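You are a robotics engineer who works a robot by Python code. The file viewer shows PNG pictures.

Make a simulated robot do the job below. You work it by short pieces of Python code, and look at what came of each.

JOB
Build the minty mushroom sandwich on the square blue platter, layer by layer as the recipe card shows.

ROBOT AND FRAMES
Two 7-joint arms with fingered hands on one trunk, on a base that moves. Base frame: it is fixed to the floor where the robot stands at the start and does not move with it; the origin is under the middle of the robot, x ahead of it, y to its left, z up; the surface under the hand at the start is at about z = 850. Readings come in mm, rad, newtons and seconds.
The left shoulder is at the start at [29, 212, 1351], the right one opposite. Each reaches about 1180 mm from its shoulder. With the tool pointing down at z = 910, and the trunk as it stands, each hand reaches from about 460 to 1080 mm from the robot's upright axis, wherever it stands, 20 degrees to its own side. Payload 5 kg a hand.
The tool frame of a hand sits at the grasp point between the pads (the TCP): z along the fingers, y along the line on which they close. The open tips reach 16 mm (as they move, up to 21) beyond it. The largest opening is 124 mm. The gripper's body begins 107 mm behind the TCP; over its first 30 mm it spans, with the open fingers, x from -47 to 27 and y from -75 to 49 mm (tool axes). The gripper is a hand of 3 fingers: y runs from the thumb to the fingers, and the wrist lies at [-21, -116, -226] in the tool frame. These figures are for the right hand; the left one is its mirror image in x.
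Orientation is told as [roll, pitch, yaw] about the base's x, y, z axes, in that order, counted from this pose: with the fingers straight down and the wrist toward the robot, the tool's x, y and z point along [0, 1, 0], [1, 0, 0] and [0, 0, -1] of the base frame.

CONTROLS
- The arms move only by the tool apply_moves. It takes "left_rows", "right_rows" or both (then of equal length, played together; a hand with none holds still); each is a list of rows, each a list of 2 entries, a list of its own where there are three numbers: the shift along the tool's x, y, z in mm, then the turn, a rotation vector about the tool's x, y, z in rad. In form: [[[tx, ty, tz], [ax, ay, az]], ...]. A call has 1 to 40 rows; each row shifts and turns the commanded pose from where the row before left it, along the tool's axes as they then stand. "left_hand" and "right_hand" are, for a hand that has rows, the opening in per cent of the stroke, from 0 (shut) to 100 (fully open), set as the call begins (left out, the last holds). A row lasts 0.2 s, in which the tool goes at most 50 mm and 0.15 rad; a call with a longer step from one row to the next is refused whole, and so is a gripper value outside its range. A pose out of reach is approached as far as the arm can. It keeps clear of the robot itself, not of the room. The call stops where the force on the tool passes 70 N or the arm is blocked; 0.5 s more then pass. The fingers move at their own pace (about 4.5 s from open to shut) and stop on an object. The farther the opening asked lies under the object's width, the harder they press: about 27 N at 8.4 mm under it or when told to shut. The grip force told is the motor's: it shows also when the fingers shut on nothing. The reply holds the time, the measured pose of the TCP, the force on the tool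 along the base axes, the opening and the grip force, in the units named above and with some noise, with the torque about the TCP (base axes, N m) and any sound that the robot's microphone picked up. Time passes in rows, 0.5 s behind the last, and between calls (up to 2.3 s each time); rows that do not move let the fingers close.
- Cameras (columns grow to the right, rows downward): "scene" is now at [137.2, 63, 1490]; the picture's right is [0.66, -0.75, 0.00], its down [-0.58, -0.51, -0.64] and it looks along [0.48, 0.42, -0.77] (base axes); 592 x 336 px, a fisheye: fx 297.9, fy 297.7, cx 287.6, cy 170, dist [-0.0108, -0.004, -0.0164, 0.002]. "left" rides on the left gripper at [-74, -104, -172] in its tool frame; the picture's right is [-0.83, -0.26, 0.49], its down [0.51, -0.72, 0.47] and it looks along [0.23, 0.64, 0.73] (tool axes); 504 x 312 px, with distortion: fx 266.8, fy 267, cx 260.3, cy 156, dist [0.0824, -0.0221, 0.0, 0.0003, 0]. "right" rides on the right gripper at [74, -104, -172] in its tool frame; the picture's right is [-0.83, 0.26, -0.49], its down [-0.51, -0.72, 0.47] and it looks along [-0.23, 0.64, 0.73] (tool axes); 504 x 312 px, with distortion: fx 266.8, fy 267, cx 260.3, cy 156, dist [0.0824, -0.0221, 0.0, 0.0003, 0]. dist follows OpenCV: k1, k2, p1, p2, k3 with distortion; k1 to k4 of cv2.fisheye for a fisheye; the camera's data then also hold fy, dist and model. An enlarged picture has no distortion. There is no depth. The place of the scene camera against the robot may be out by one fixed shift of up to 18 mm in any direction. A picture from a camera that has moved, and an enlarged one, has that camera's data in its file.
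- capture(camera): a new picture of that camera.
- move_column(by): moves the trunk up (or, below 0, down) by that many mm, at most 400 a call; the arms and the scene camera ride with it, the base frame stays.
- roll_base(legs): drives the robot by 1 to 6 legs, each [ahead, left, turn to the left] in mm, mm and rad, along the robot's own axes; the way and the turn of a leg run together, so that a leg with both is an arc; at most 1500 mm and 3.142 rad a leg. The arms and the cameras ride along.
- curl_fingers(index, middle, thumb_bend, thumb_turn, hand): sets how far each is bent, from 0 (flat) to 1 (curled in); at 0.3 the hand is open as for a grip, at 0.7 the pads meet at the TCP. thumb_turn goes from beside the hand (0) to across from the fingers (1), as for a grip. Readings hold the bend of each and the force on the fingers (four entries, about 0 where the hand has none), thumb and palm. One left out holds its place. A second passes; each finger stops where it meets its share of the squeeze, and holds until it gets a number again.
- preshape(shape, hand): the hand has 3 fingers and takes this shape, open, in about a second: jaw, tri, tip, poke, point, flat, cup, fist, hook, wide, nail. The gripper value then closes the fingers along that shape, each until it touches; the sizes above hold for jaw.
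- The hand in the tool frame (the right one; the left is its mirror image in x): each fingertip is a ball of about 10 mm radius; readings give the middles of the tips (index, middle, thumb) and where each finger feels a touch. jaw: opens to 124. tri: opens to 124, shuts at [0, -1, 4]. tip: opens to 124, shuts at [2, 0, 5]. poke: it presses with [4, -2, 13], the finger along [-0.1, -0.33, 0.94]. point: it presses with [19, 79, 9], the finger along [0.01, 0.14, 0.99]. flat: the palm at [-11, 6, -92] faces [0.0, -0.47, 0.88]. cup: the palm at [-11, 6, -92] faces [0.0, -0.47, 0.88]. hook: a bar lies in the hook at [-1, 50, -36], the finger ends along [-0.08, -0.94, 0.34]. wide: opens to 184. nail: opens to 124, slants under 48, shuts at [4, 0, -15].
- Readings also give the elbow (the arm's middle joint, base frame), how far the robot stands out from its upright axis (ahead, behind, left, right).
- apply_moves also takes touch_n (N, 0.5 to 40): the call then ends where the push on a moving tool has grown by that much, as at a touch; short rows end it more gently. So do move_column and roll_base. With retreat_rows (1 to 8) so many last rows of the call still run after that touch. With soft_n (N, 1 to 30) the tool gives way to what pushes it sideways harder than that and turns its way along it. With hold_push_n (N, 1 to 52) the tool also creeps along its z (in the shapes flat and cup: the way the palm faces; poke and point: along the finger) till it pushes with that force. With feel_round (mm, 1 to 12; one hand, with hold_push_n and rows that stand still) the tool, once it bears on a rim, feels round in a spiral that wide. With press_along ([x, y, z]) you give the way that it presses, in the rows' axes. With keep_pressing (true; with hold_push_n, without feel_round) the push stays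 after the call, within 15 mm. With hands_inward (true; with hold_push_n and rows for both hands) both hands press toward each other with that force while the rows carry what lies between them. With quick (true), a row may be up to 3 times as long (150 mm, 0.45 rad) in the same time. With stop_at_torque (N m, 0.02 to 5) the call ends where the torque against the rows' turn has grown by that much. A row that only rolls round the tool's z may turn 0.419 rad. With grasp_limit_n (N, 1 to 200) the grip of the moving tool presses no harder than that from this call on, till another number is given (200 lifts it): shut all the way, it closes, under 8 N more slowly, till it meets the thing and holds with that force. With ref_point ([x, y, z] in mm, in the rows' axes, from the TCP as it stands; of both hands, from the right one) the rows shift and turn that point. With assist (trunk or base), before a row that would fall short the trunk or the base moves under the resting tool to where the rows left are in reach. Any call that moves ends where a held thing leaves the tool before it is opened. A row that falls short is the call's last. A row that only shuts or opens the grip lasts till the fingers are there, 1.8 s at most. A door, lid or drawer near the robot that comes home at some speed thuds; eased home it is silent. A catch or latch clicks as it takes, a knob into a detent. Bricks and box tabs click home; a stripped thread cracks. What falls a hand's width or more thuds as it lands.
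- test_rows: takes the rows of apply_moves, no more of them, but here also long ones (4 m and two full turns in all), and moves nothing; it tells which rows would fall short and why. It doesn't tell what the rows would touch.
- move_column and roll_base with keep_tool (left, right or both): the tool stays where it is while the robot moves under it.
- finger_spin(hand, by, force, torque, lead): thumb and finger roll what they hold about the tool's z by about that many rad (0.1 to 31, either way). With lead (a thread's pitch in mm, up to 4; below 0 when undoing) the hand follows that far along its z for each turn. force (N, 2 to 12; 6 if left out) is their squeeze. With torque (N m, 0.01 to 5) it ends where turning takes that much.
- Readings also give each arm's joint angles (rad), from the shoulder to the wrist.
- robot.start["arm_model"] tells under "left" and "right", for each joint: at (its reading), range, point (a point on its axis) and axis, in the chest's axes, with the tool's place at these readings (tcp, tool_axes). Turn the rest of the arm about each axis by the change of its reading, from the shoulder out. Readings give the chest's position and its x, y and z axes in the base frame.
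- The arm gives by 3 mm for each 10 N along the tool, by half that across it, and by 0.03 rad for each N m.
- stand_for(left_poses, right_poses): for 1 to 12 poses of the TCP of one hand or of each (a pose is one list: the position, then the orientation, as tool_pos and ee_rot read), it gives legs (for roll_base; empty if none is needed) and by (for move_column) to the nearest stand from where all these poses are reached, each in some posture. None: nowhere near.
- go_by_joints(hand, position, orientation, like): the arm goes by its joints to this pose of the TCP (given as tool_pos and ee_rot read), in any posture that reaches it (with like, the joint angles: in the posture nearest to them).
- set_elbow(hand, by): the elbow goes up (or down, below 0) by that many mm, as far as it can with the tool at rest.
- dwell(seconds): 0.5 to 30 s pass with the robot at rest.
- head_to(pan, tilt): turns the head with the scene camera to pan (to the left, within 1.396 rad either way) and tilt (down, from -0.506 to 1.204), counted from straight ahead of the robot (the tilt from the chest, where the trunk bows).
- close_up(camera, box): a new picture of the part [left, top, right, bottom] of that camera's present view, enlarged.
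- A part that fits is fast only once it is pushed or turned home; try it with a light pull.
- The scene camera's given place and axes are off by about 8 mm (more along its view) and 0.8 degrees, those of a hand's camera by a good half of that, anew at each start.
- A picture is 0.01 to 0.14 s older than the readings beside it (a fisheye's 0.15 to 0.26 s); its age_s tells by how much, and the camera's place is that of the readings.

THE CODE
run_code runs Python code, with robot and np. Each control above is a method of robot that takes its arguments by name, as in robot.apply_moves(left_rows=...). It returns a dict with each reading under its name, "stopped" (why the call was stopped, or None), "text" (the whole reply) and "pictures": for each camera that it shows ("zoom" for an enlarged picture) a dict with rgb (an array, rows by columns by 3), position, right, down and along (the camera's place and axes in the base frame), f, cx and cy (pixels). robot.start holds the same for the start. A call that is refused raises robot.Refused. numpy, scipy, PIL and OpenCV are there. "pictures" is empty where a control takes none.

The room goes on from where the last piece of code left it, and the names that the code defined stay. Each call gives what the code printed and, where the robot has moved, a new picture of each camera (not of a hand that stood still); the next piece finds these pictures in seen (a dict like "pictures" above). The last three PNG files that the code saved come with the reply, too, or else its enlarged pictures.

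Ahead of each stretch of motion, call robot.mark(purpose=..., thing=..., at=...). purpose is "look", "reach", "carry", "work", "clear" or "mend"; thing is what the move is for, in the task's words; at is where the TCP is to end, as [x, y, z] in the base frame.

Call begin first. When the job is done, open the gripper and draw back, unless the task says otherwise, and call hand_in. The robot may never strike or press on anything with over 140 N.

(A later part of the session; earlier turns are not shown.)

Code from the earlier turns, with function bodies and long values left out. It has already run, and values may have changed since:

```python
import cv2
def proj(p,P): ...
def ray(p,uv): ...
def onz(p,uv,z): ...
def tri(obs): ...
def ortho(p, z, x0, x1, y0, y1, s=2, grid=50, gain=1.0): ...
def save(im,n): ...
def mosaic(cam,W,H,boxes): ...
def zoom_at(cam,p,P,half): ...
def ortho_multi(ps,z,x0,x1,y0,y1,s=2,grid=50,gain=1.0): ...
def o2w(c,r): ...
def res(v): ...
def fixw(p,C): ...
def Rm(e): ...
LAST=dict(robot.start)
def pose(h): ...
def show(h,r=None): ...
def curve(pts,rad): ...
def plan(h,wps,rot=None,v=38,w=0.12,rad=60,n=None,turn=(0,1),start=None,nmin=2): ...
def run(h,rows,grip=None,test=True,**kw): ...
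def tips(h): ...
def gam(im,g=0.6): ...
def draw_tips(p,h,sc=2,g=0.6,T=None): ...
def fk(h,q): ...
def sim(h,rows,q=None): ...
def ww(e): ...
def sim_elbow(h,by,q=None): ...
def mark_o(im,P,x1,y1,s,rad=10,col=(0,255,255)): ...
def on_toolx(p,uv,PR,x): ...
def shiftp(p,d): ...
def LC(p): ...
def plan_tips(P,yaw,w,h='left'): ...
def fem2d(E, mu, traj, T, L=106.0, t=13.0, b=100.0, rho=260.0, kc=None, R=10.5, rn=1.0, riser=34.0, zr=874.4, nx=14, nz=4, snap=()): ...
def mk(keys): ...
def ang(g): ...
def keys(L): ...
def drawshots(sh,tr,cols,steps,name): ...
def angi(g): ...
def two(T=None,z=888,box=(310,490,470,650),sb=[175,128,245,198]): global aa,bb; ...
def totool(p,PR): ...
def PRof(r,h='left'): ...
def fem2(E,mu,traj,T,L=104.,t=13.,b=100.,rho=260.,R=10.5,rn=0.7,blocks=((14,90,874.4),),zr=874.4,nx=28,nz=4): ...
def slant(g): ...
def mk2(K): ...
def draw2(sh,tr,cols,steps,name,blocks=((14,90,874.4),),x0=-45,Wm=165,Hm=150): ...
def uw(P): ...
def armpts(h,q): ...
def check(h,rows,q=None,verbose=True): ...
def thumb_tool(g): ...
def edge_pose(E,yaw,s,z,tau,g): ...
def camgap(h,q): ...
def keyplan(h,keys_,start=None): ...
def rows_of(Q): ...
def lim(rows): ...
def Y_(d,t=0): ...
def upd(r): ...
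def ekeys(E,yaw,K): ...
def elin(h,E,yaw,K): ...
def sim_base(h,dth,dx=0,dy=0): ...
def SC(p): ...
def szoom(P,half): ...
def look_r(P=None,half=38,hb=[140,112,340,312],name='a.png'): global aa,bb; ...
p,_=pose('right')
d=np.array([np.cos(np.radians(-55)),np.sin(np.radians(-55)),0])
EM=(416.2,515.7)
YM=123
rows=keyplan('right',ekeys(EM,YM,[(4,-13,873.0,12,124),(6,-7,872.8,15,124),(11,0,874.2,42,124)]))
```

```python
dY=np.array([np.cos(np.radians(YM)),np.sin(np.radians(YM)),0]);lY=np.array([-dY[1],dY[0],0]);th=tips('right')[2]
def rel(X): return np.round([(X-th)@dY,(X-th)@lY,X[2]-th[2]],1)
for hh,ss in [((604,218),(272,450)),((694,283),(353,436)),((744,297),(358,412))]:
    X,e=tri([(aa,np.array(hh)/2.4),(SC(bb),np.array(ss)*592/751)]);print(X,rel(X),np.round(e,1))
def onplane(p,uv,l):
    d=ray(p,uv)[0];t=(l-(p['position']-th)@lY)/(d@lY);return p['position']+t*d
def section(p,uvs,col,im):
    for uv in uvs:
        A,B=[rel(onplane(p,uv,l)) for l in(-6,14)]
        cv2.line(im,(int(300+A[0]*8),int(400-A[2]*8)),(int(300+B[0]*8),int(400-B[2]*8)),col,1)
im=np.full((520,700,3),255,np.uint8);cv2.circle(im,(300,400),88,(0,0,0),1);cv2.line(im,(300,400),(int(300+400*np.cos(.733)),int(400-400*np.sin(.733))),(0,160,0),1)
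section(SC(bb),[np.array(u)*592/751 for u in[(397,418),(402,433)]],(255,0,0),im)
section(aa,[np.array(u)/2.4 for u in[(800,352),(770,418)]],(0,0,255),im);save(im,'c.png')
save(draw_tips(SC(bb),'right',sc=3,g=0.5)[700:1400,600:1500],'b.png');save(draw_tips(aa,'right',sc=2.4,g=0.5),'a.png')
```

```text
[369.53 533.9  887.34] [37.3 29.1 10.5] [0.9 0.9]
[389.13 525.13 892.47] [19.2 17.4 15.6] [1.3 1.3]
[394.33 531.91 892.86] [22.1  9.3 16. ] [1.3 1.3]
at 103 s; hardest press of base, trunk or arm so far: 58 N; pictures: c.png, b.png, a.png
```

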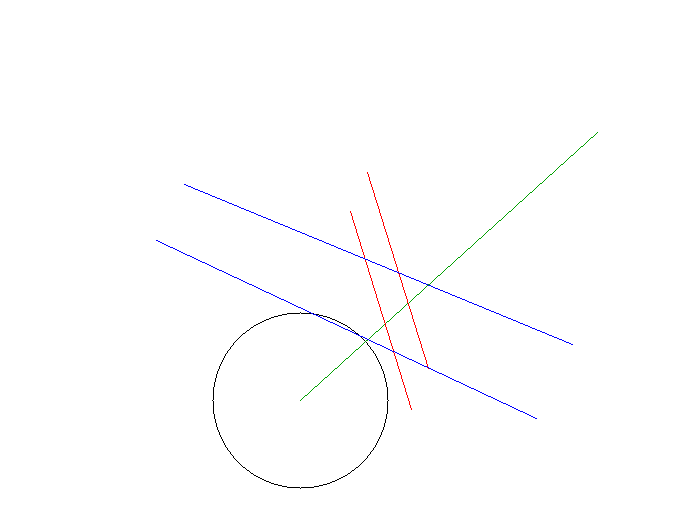

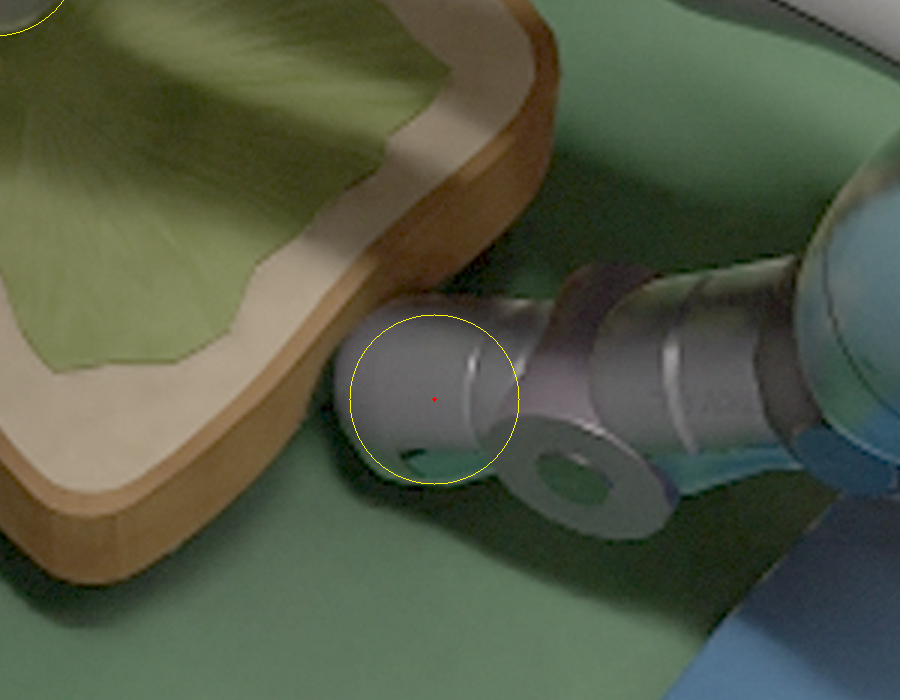

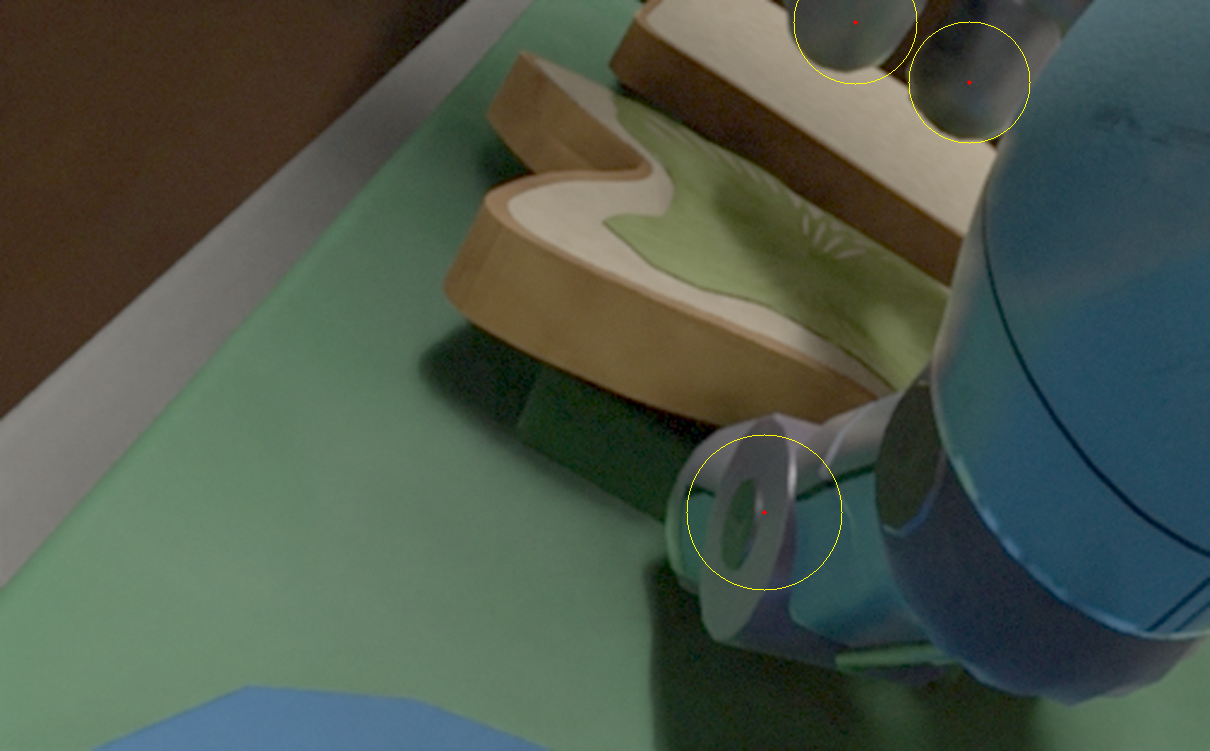

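```python
import inspect
def fem3(E,mu,rot,traj,T,L=104.,t=13.,b=100.,rho=260.,R=11,rn=0.7,blocks=((14,90,874.4),),zr=874.4,nx=28,nz=4,mur=0.6,wmin=16):
    E=np.array(E,float)[:,None]*1e-3;mu=np.array(mu,float)[:,None];rot=np.array(rot,float)[:,None];B=len(E)
    X=np.array([[i*L/nx,zr+j*t/nz] for i in range(nx+1) for j in range(nz+1)]);N=len(X)
    idx=lambda i,j:i*(nz+1)+j;tr=[]
    for i in range(nx):
        for j in range(nz):
            a,b_,c,d=idx(i,j),idx(i+1,j),idx(i+1,j+1),idx(i,j+1)
            tr+=[[a,b_,c],[a,c,d]] if (i+j)%2 else [[a,b_,d],[b_,c,d]]
    tr=np.array(tr);Dm=np.stack([X[tr[:,1]]-X[tr[:,0]],X[tr[:,2]]-X[tr[:,0]]],-1);A=np.abs(np.linalg.det(Dm))/2;Di=np.linalg.inv(Dm)
    G=np.zeros((2,len(tr),N))
    for k in range(2):
        for e,(i0,i1,i2) in enumerate(tr): G[k,e,i1]+=Di[e,0,k];G[k,e,i2]+=Di[e,1,k];G[k,e,i0]-=Di[e,0,k]+Di[e,1,k]
    xc=X[tr].mean(1)[:,0];wd=np.minimum(b*0.9,wmin+2.0*xc);V=A*wd
    m=np.zeros(N);np.add.at(m,tr.ravel(),np.repeat(A/3,3));m*=b*rho*1e-12
    x=np.tile(X[:,0],(B,1));z=np.tile(X[:,1],(B,1));vx=0*x;vz=0*x;dt=1.2e-4
    sh=E/2.4;la=E*0.25;kc=0.6;ts=[0*x,0*x];tr_=0*x;shots=[];Gx,Gz=G;GxT=Gx.T.copy();GzT=Gz.T.copy()
    n=int(T/dt);TR=traj(np.arange(n+1)*dt)
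    for s in range(n):
        cur=TR[s];cv=(TR[s+1]-TR[s])/dt
        a=x@GxT;bb=x@GzT;c=z@GxT;d=z@GzT
        th1=a+d;th2=c-bb;r=np.hypot(th1,th2);co=th1/r;si=th2/r;k=la*(r-2)-2*sh
        J=np.clip(a*d-bb*c,0.08,1);pv=sh*0.35*(1-1/J)
        fx=-((2*sh*a+k*co+pv*d)*V)@Gx-((2*sh*bb-k*si-pv*c)*V)@Gz;fz=-((2*sh*c+k*si-pv*bb)*V)@Gx-((2*sh*d+k*co+pv*a)*V)@Gz-m*9810
        for f in range(2):
            cx,cz,an=cur[f];ax,az=np.sin(an),np.cos(an);dx=x-cx;dz=z-cz;l=np.maximum(dx*ax+dz*az,0);ex=dx-l*ax;ez=dz-l*az;dd=np.hypot(ex,ez);nx_,nz_=ex/dd,ez/dd
            fn=kc*np.maximum(R+rn-dd,0);ux=vx-cv[f,0]-rot*cv[f,2]*dz;uz=vz-cv[f,1]+rot*cv[f,2]*dx
            ts[f]=np.clip(ts[f]-kc*(ux*nz_-uz*nx_)*dt,-mu*fn,mu*fn);fx+=fn*nx_+ts[f]*nz_;fz+=fn*nz_-ts[f]*nx_
        h=np.full_like(x,861.5)
        for x0,x1,zz in blocks:h=np.where((x>x0)&(x<x1)&(z>zz-4),zz,h)
        fr=kc*np.maximum(h-z,0);tr_=np.clip(tr_-kc*vx*dt,-mur*fr,mur*fr);fz+=fr;fx+=tr_
        vx=(vx+fx/m*dt)*(1-25*dt);vz=(vz+fz/m*dt)*(1-25*dt);x=x+vx*dt;z=z+vz*dt
        if s%int(0.1/dt)==0: shots.append((x.copy(),z.copy(),cur))
    return shots,tr
Es=[8]*5+[18]*5;mus=[.1,.25,.5,.9,.25]*2;rots=[1,1,0,0,0]*2
base=[[0,-15,873,13,124],[.2,-15,873,13,124],[.3,-11,873,15,124],[.6,-5,875.5,42,124],[.8,-2,875.3,42,92],[1.0,-1.5,876.9,42,56]]
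P_={'a':[[1.3,0,878,22,31],[1.7,6,890,8,22],[2.0,19,894,5,6],[2.1,19,894,5,6],[2.9,25,985,20,6],[3.0,25,985,20,6]],
'b':[[1.3,0,878,20,38],[1.6,4,888,9,31],[2.0,24,890,14,6],[2.1,24,890,14,6],[2.9,25,985,20,6],[3.0,25,985,20,6]],
'c':[[1.3,3,884,42,30],[1.7,10,892,42,15],[2.0,13,895,42,6],[2.1,13,895,42,6],[2.9,25,985,42,6],[3.0,25,985,42,6]]}
for n,K in P_.items():
    sh,tr2=fem3(Es,mus,rots,mk2(base+K),3.0,blocks=((11,87,874.4),));print(n,sh[10][0][:,0].round()+1.5,sh[10][1][:,0].round()-877,sh[-1][1].max(1).round());draw2(sh,tr2,[0,2,3,7],[10,13,15,17,21,25,29],n+'.png',blocks=((11,87,874.4),),Hm=130)
```

```text
a [11.5 11.5 11.5 11.5 11.5 11.5 11.5 11.5 11.5 11.5] [-3. -2.  1.  1. -2. -3. -3. -1.  1. -3.] [887. 888. 928. 999. 978. 887. 888. 888. 999. 888.]
b [11.5 11.5 11.5 11.5 11.5 11.5 11.5 11.5 11.5 11.5] [-3. -2.  1.  1. -2. -3. -3. -1.  1. -3.] [ 888. 1009. 1008. 1002. 1008.  888.  888. 1008. 1001.  888.]
c [11.5 11.5 11.5 11.5 11.5 11.5 11.5 11.5 11.5 11.5] [-3. -2.  1.  1. -2. -3. -3. -1.  1. -3.] [888. 888. 888. 888. 888. 888. 888. 888. 888. 888.]
at 103 s; hardest press of base, trunk or arm so far: 58 N; pictures: a.png, b.png, c.png
```

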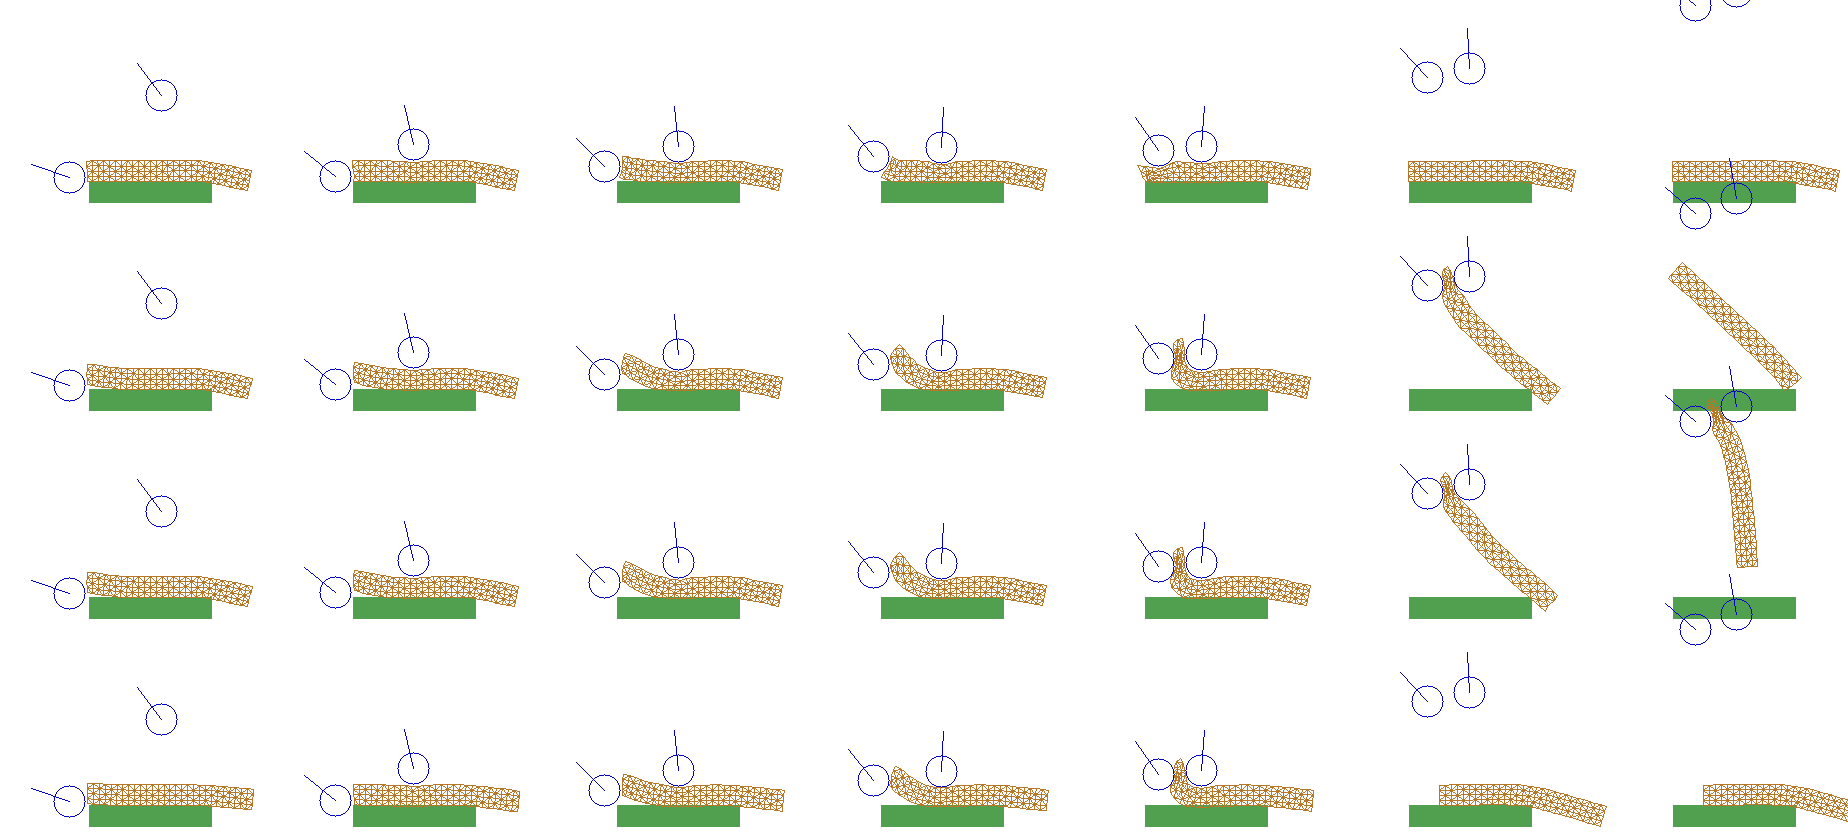

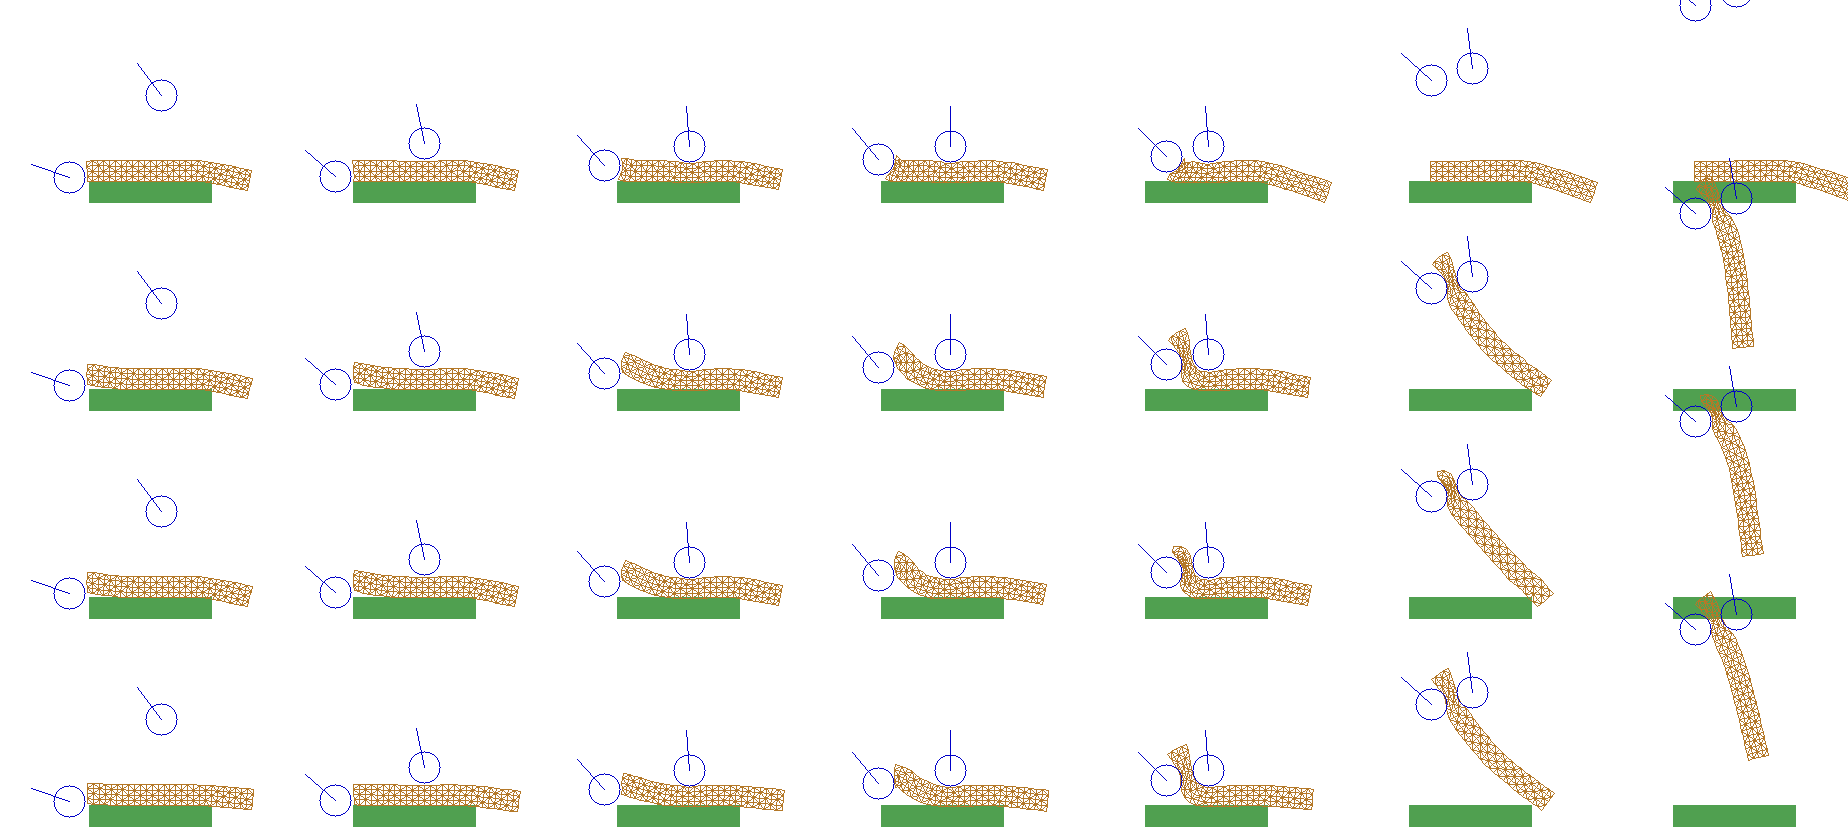

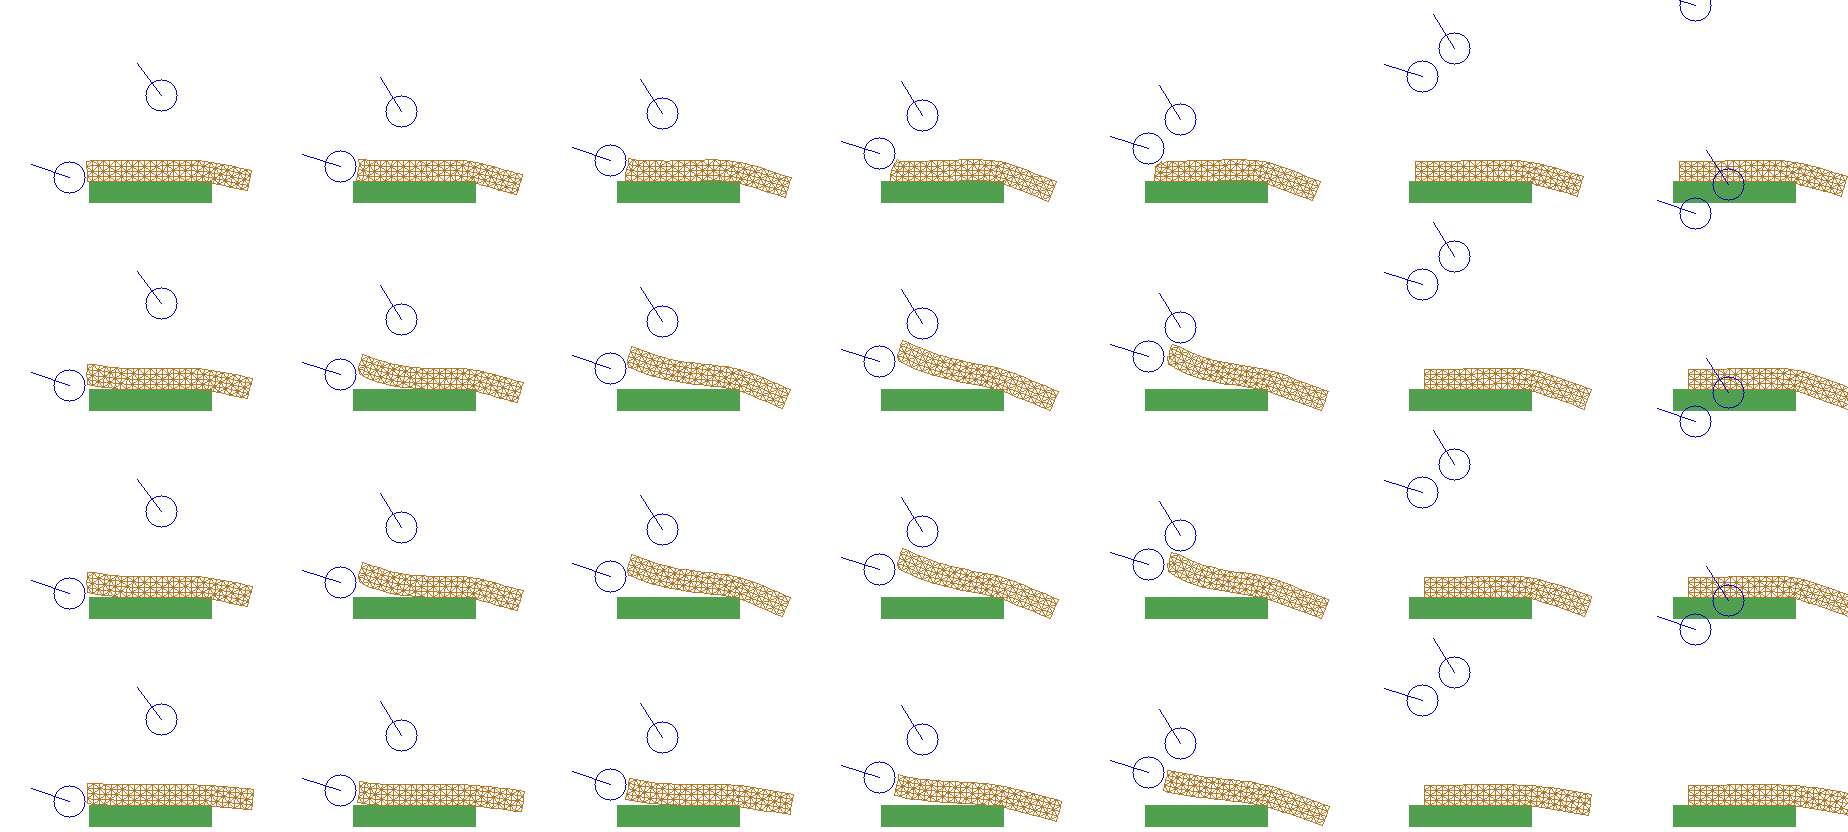

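```python
r=run('right',elin('right',EM,YM,[(0,3.4,876.9,42,56),(2,3.7,877.7,30,38),(4,4,878.3,19,38)]),grip=31);print(tips('right'))
look_r(P=[400,545,890],half=32,hb=[150,172,290,312],name='b.png')
r=run('right',elin('right',EM,YM,[(0,4,878.3,19,38),(1,5.5,882,15,31),(3,10,889.3,7,31)]),grip=25);print(tips('right'))
look_r(P=[400,545,890],half=32,hb=[150,172,290,312])
```

```text
t 104.3 stopped None {'tool_pos': [397.5, 542.9, 893.4], 'ee_rot': [0.002, -0.335, 2.143], 'force': [-0.8, 0.3, -0.4], 'ft_torque': [-0.02, 0.02, 0.01], 'gripper_width': 37.6, 'grasp_force': 0.2, 'shape': 'jaw', 'bend': [0.57, 0.58, 0.58, 1.0], 'finger forces': [0.0, 0.0, 0.0, 0.0, 0.0, 0.0], 'fingertips': [[8.1, 28.5, 4.3], [-15.1, 29.2, 4.5], [0.1, -30.8, 3.6]], 'joint angles': [1.292, 0.11, -1.463, 1.335, 1.765, -0.716, -0.883], 'elbow': [501.1, -39.2, 1121.4]} []
[[375.35 562.32 898.72]
 [394.45 575.51 898.72]
 [412.52 519.38 879.87]]
t 105.6 stopped None {'tool_pos': [395.9, 546.1, 899.2], 'ee_rot': [-0.001, -0.129, 2.142], 'force': [0.0, 0.7, -0.8], 'ft_torque': [0.02, 0.02, -0.02], 'gripper_width': 21.8, 'grasp_force': 3.5, 'shape': 'jaw', 'bend': [0.66, 0.63, 0.64, 1.0], 'finger forces': [0.1, 0.0, 0.0, 0.0, 0.0, 0.1], 'fingertips': [[7.8, 16.8, 4.0], [-16.0, 20.6, 4.1], [1.0, -17.0, 1.8]], 'joint angles': [1.426, 0.044, -1.59, 1.323, 1.653, -0.775, -0.653], 'elbow': [511.4, 1.4, 1174.9]} []
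[[380.06 556.33 897.39]
 [398.03 572.38 897.8 ]
 [404.05 531.57 895.23]]
at 106 s; hardest press of base, trunk or arm so far: 58 N; pictures: scene, right, b.png, a.png
```

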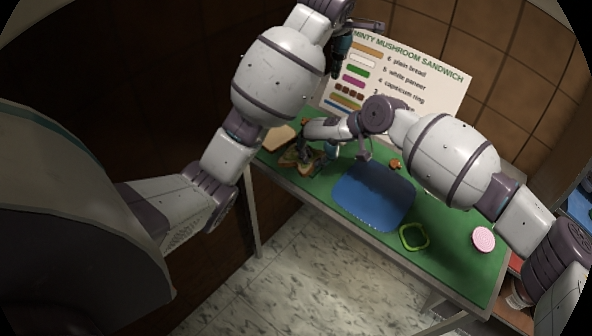

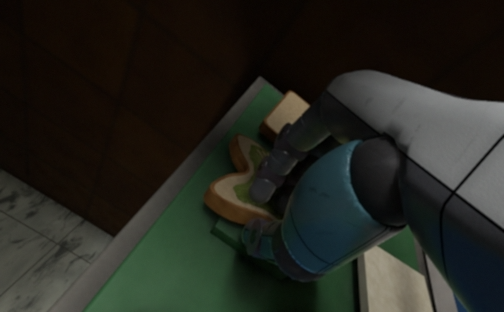

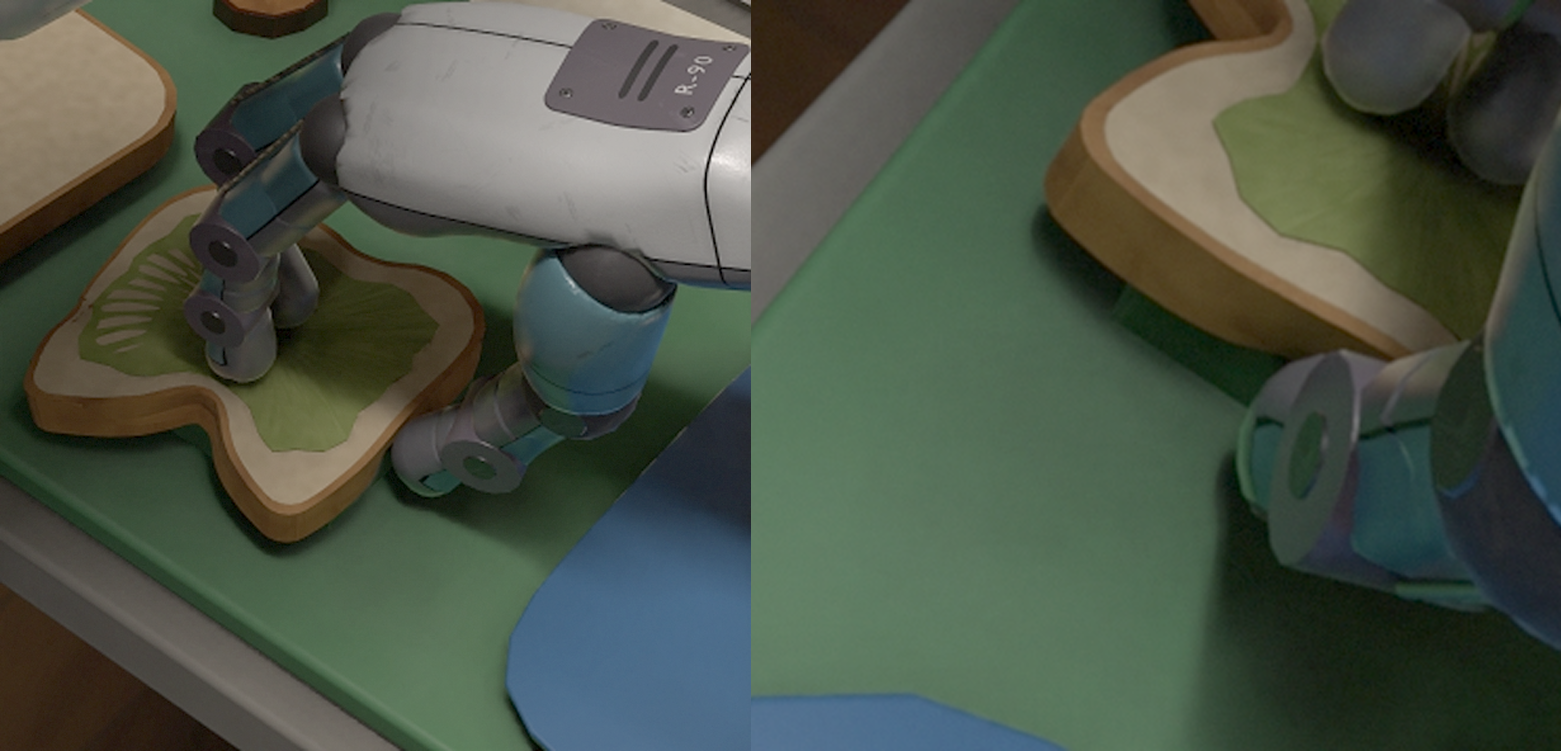

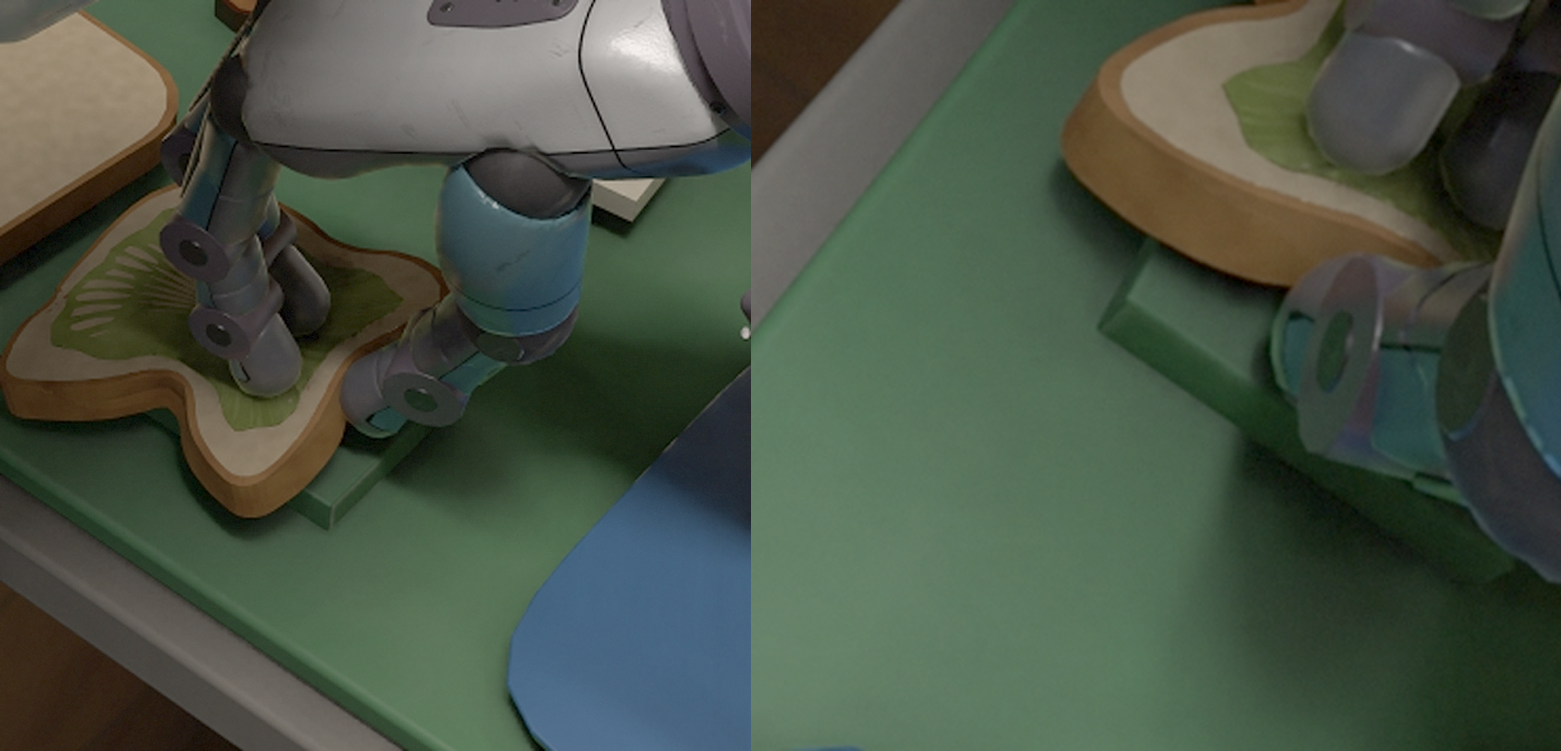

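```python
th=tips('right')[2]
z=szoom(th+[-6,8,0],14);save(draw_tips(SC(z),'right',sc=3,g=0.5)[450:1350,400:1400],'b.png')
z2=robot.close_up(camera='right',box=[200,165,300,265])['pictures']['zoom'];save(draw_tips(z2,'right',sc=2.4,g=0.5),'a.png')
print([rel(t) for t in tips('right')])
for hh,ss in [((1225-551,85),(231,429)),((1243-551,148),(275,428)),((1088-551,85),(232,485)),((1062-551,150),(243,517))]:
    X,e=tri([(aa,np.array(hh)/2.4),(SC(bb),np.array(ss)*592/751)]);print(X,rel(X),np.round(e,1))
```

```text
[array([33.8,  6.6,  2.2]), array([ 37.5, -17.2,   2.6]), array([0., 0., 0.])]
[364.23 546.93 884.8 ] [ 34.6  25.  -10.4] [0.8 0.8]
[374.44 540.62 887.16] [23.7 19.9 -8.1] [0.7 0.7]
[354.76 526.87 885.7 ] [22.9 43.9 -9.5] [2.1 2.1]
[358.36 525.78 871.94] [ 20.   41.5 -23.3] [1.6 1.6]
at 106 s; hardest press of base, trunk or arm so far: 58 N; pictures: b.png, a.png
```

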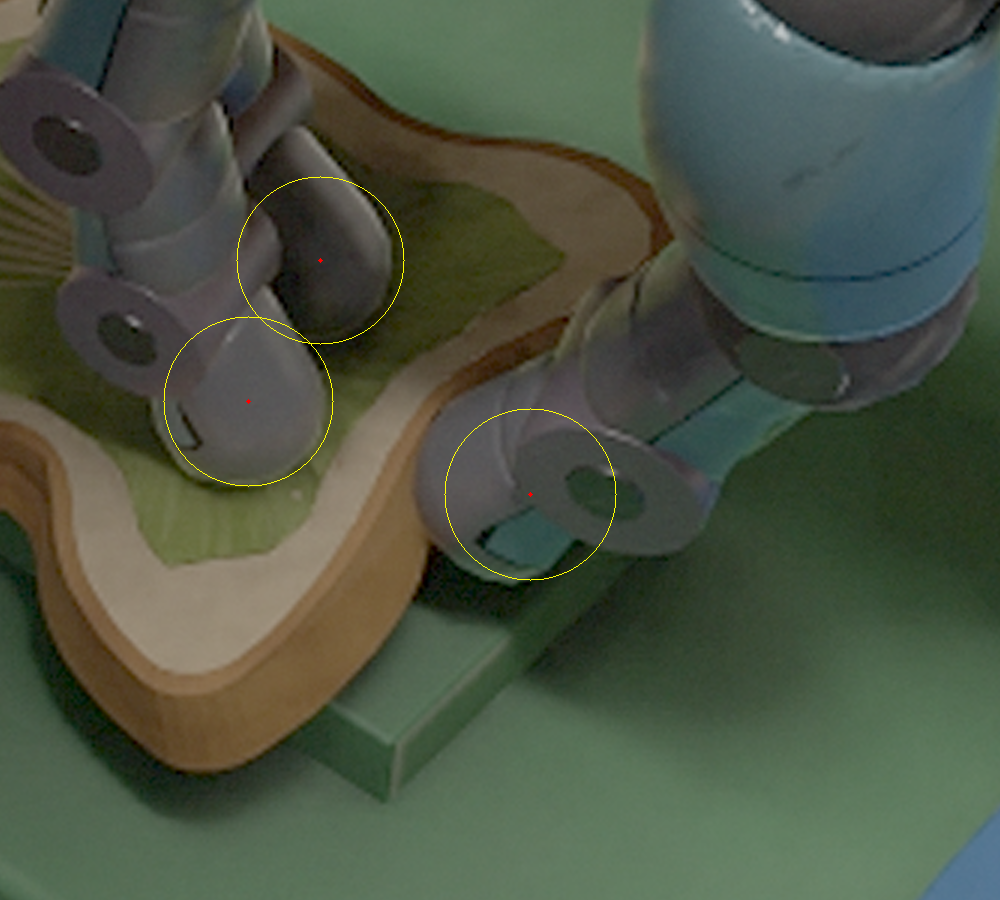

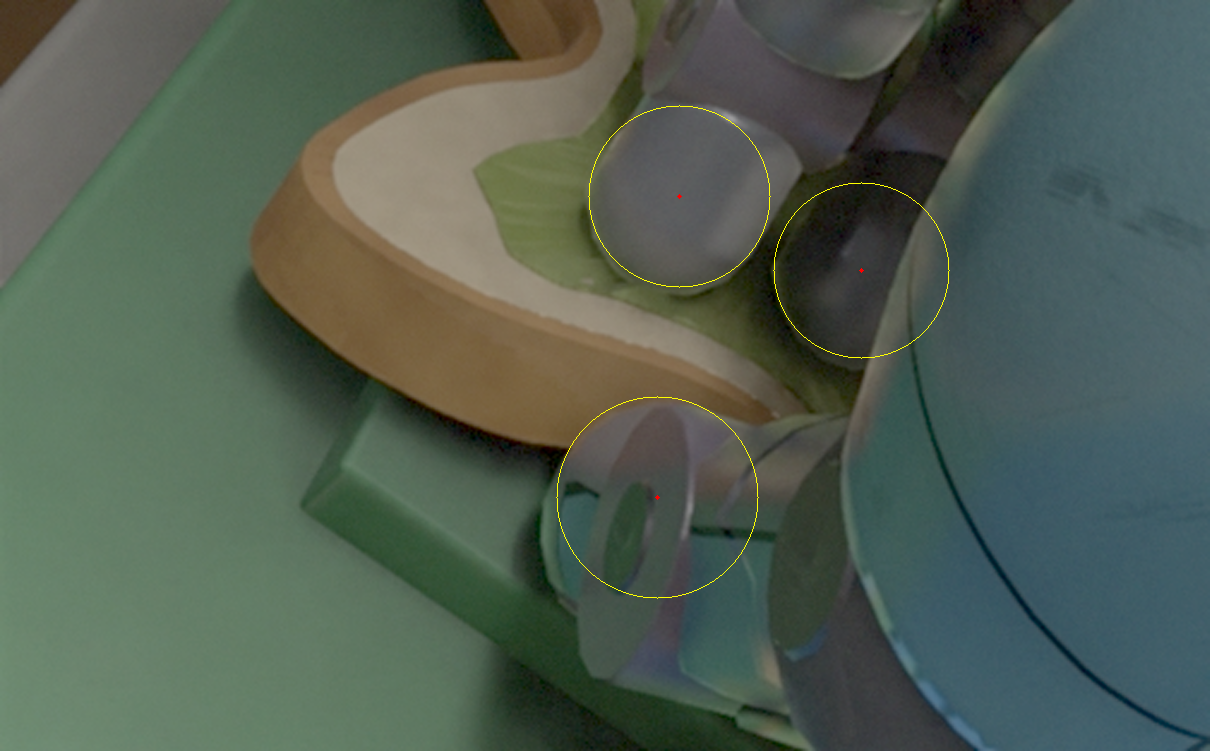

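```python
p,_=pose('right');e=LAST['right_ee_rot']
r=run('right',keyplan('right',[(2,p+[0,0,-4.5],e),(8,p+[0,0,-4.5]-33*dY-6*lY,e)]));print(tips('right'))
look_r(P=[405,535,890],half=34,hb=[150,142,320,312])
```

```text
t 107.6 stopped None {'tool_pos': [417.3, 521.4, 895.4], 'ee_rot': [-0.004, -0.13, 2.143], 'force': [-0.8, 0.6, 2.0], 'ft_torque': [0.02, 0.0, 0.02], 'gripper_width': 18.4, 'grasp_force': 0.4, 'shape': 'jaw', 'bend': [0.64, 0.63, 0.63, 1.0], 'finger forces': [0.0, 0.0, 0.0, 0.0, 0.0, 0.1], 'fingertips': [[7.4, 18.3, 4.7], [-15.7, 19.5, 5.3], [0.3, -20.5, 3.1]], 'joint angles': [1.41, 0.099, -1.569, 1.347, 1.663, -0.792, -0.698], 'elbow': [523.4, -25.7, 1170.4]} []
[[400.94 533.17 893.08]
 [419.68 546.74 892.73]
 [427.85 504.49 889.67]]
at 108 s; hardest press of base, trunk or arm so far: 58 N; pictures: scene, right, a.png
```

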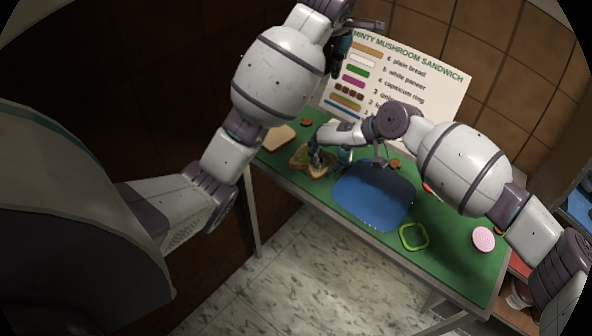

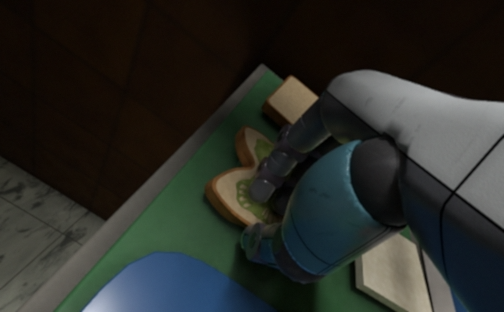

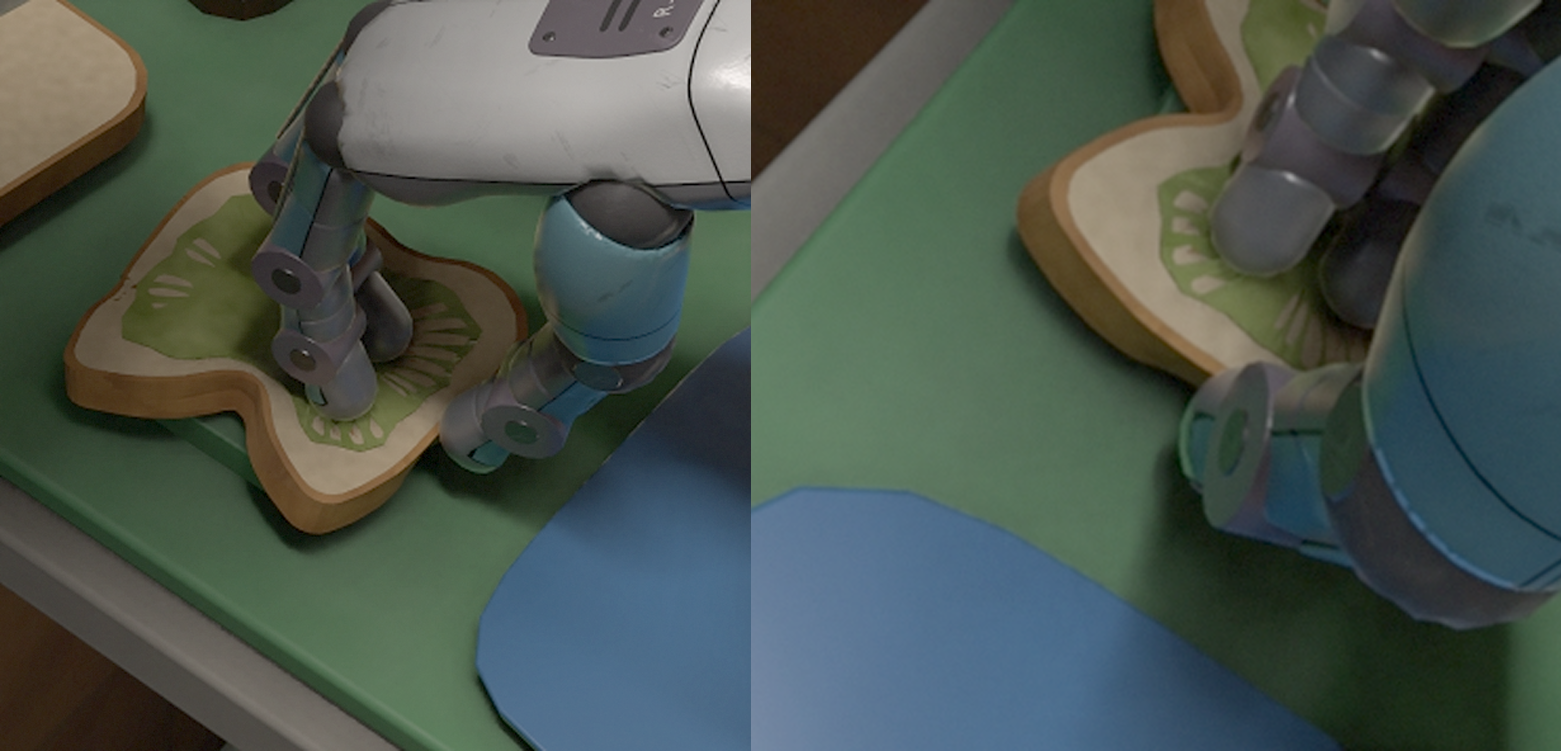

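```python
import inspect
show('right')
r=robot.capture(camera='scene'); s0=r['pictures']['scene']
r=robot.capture(camera='right'); r0=r['pictures']['right']
print(r['text'])
from PIL import Image
Image.fromarray(s0['rgb']).resize((1184,672),Image.LANCZOS).save('s0.png')
Image.fromarray(r0['rgb']).resize((1008,624),Image.LANCZOS).save('r0.png')
```

```text
t 107.6 stopped None {'tool_pos': [417.3, 521.4, 895.4], 'ee_rot': [-0.004, -0.13, 2.143], 'force': [-0.8, 0.6, 2.0], 'ft_torque': [0.02, 0.0, 0.02], 'gripper_width': 18.4, 'grasp_force': 0.4, 'shape': 'jaw', 'bend': [0.64, 0.63, 0.63, 1.0], 'finger forces': [0.0, 0.0, 0.0, 0.0, 0.0, 0.1], 'fingertips': [[7.4, 18.3, 4.7], [-15.7, 19.5, 5.3], [0.3, -20.5, 3.1]], 'joint angles': [1.41, 0.099, -1.569, 1.347, 1.663, -0.792, -0.698], 'elbow': [523.4, -25.7, 1170.4]} []
taken
at 108 s; hardest press of base, trunk or arm so far: 58 N; pictures: s0.png, r0.png
```

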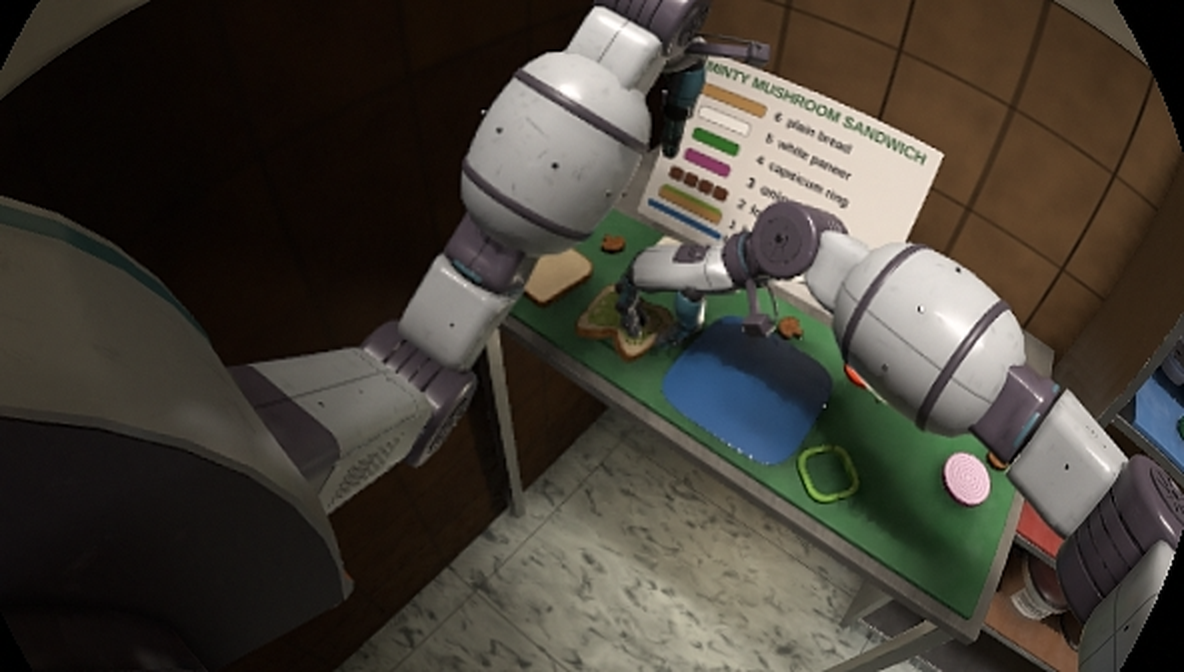

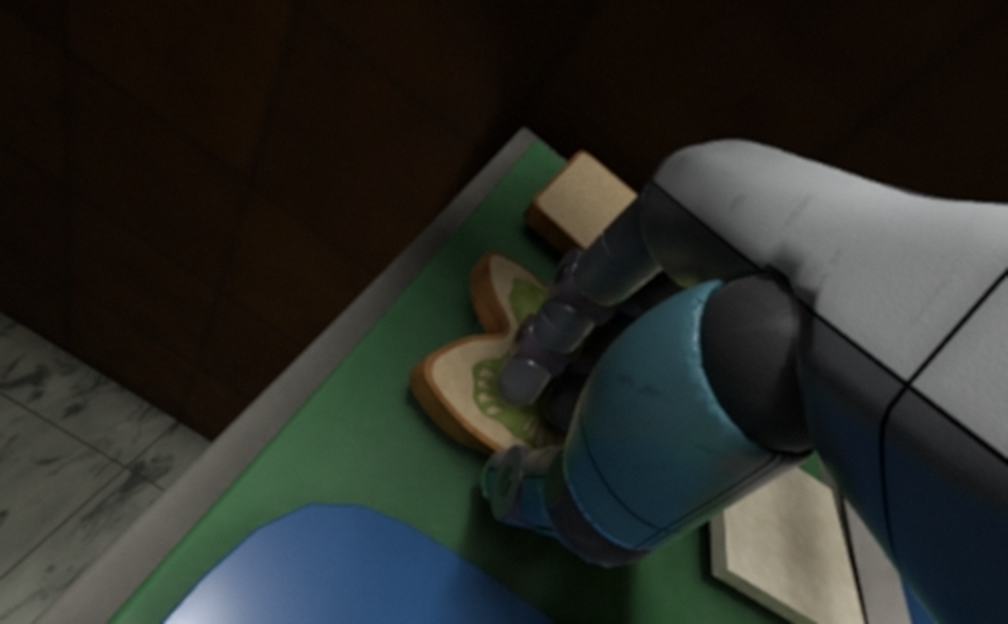

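```python
look_r(half=48)
print(tips('right'))
```

```text
[[400.94 533.17 893.08]
 [419.68 546.74 892.73]
 [427.85 504.49 889.67]]
at 108 s; hardest press of base, trunk or arm so far: 58 N; pictures: a.png
```

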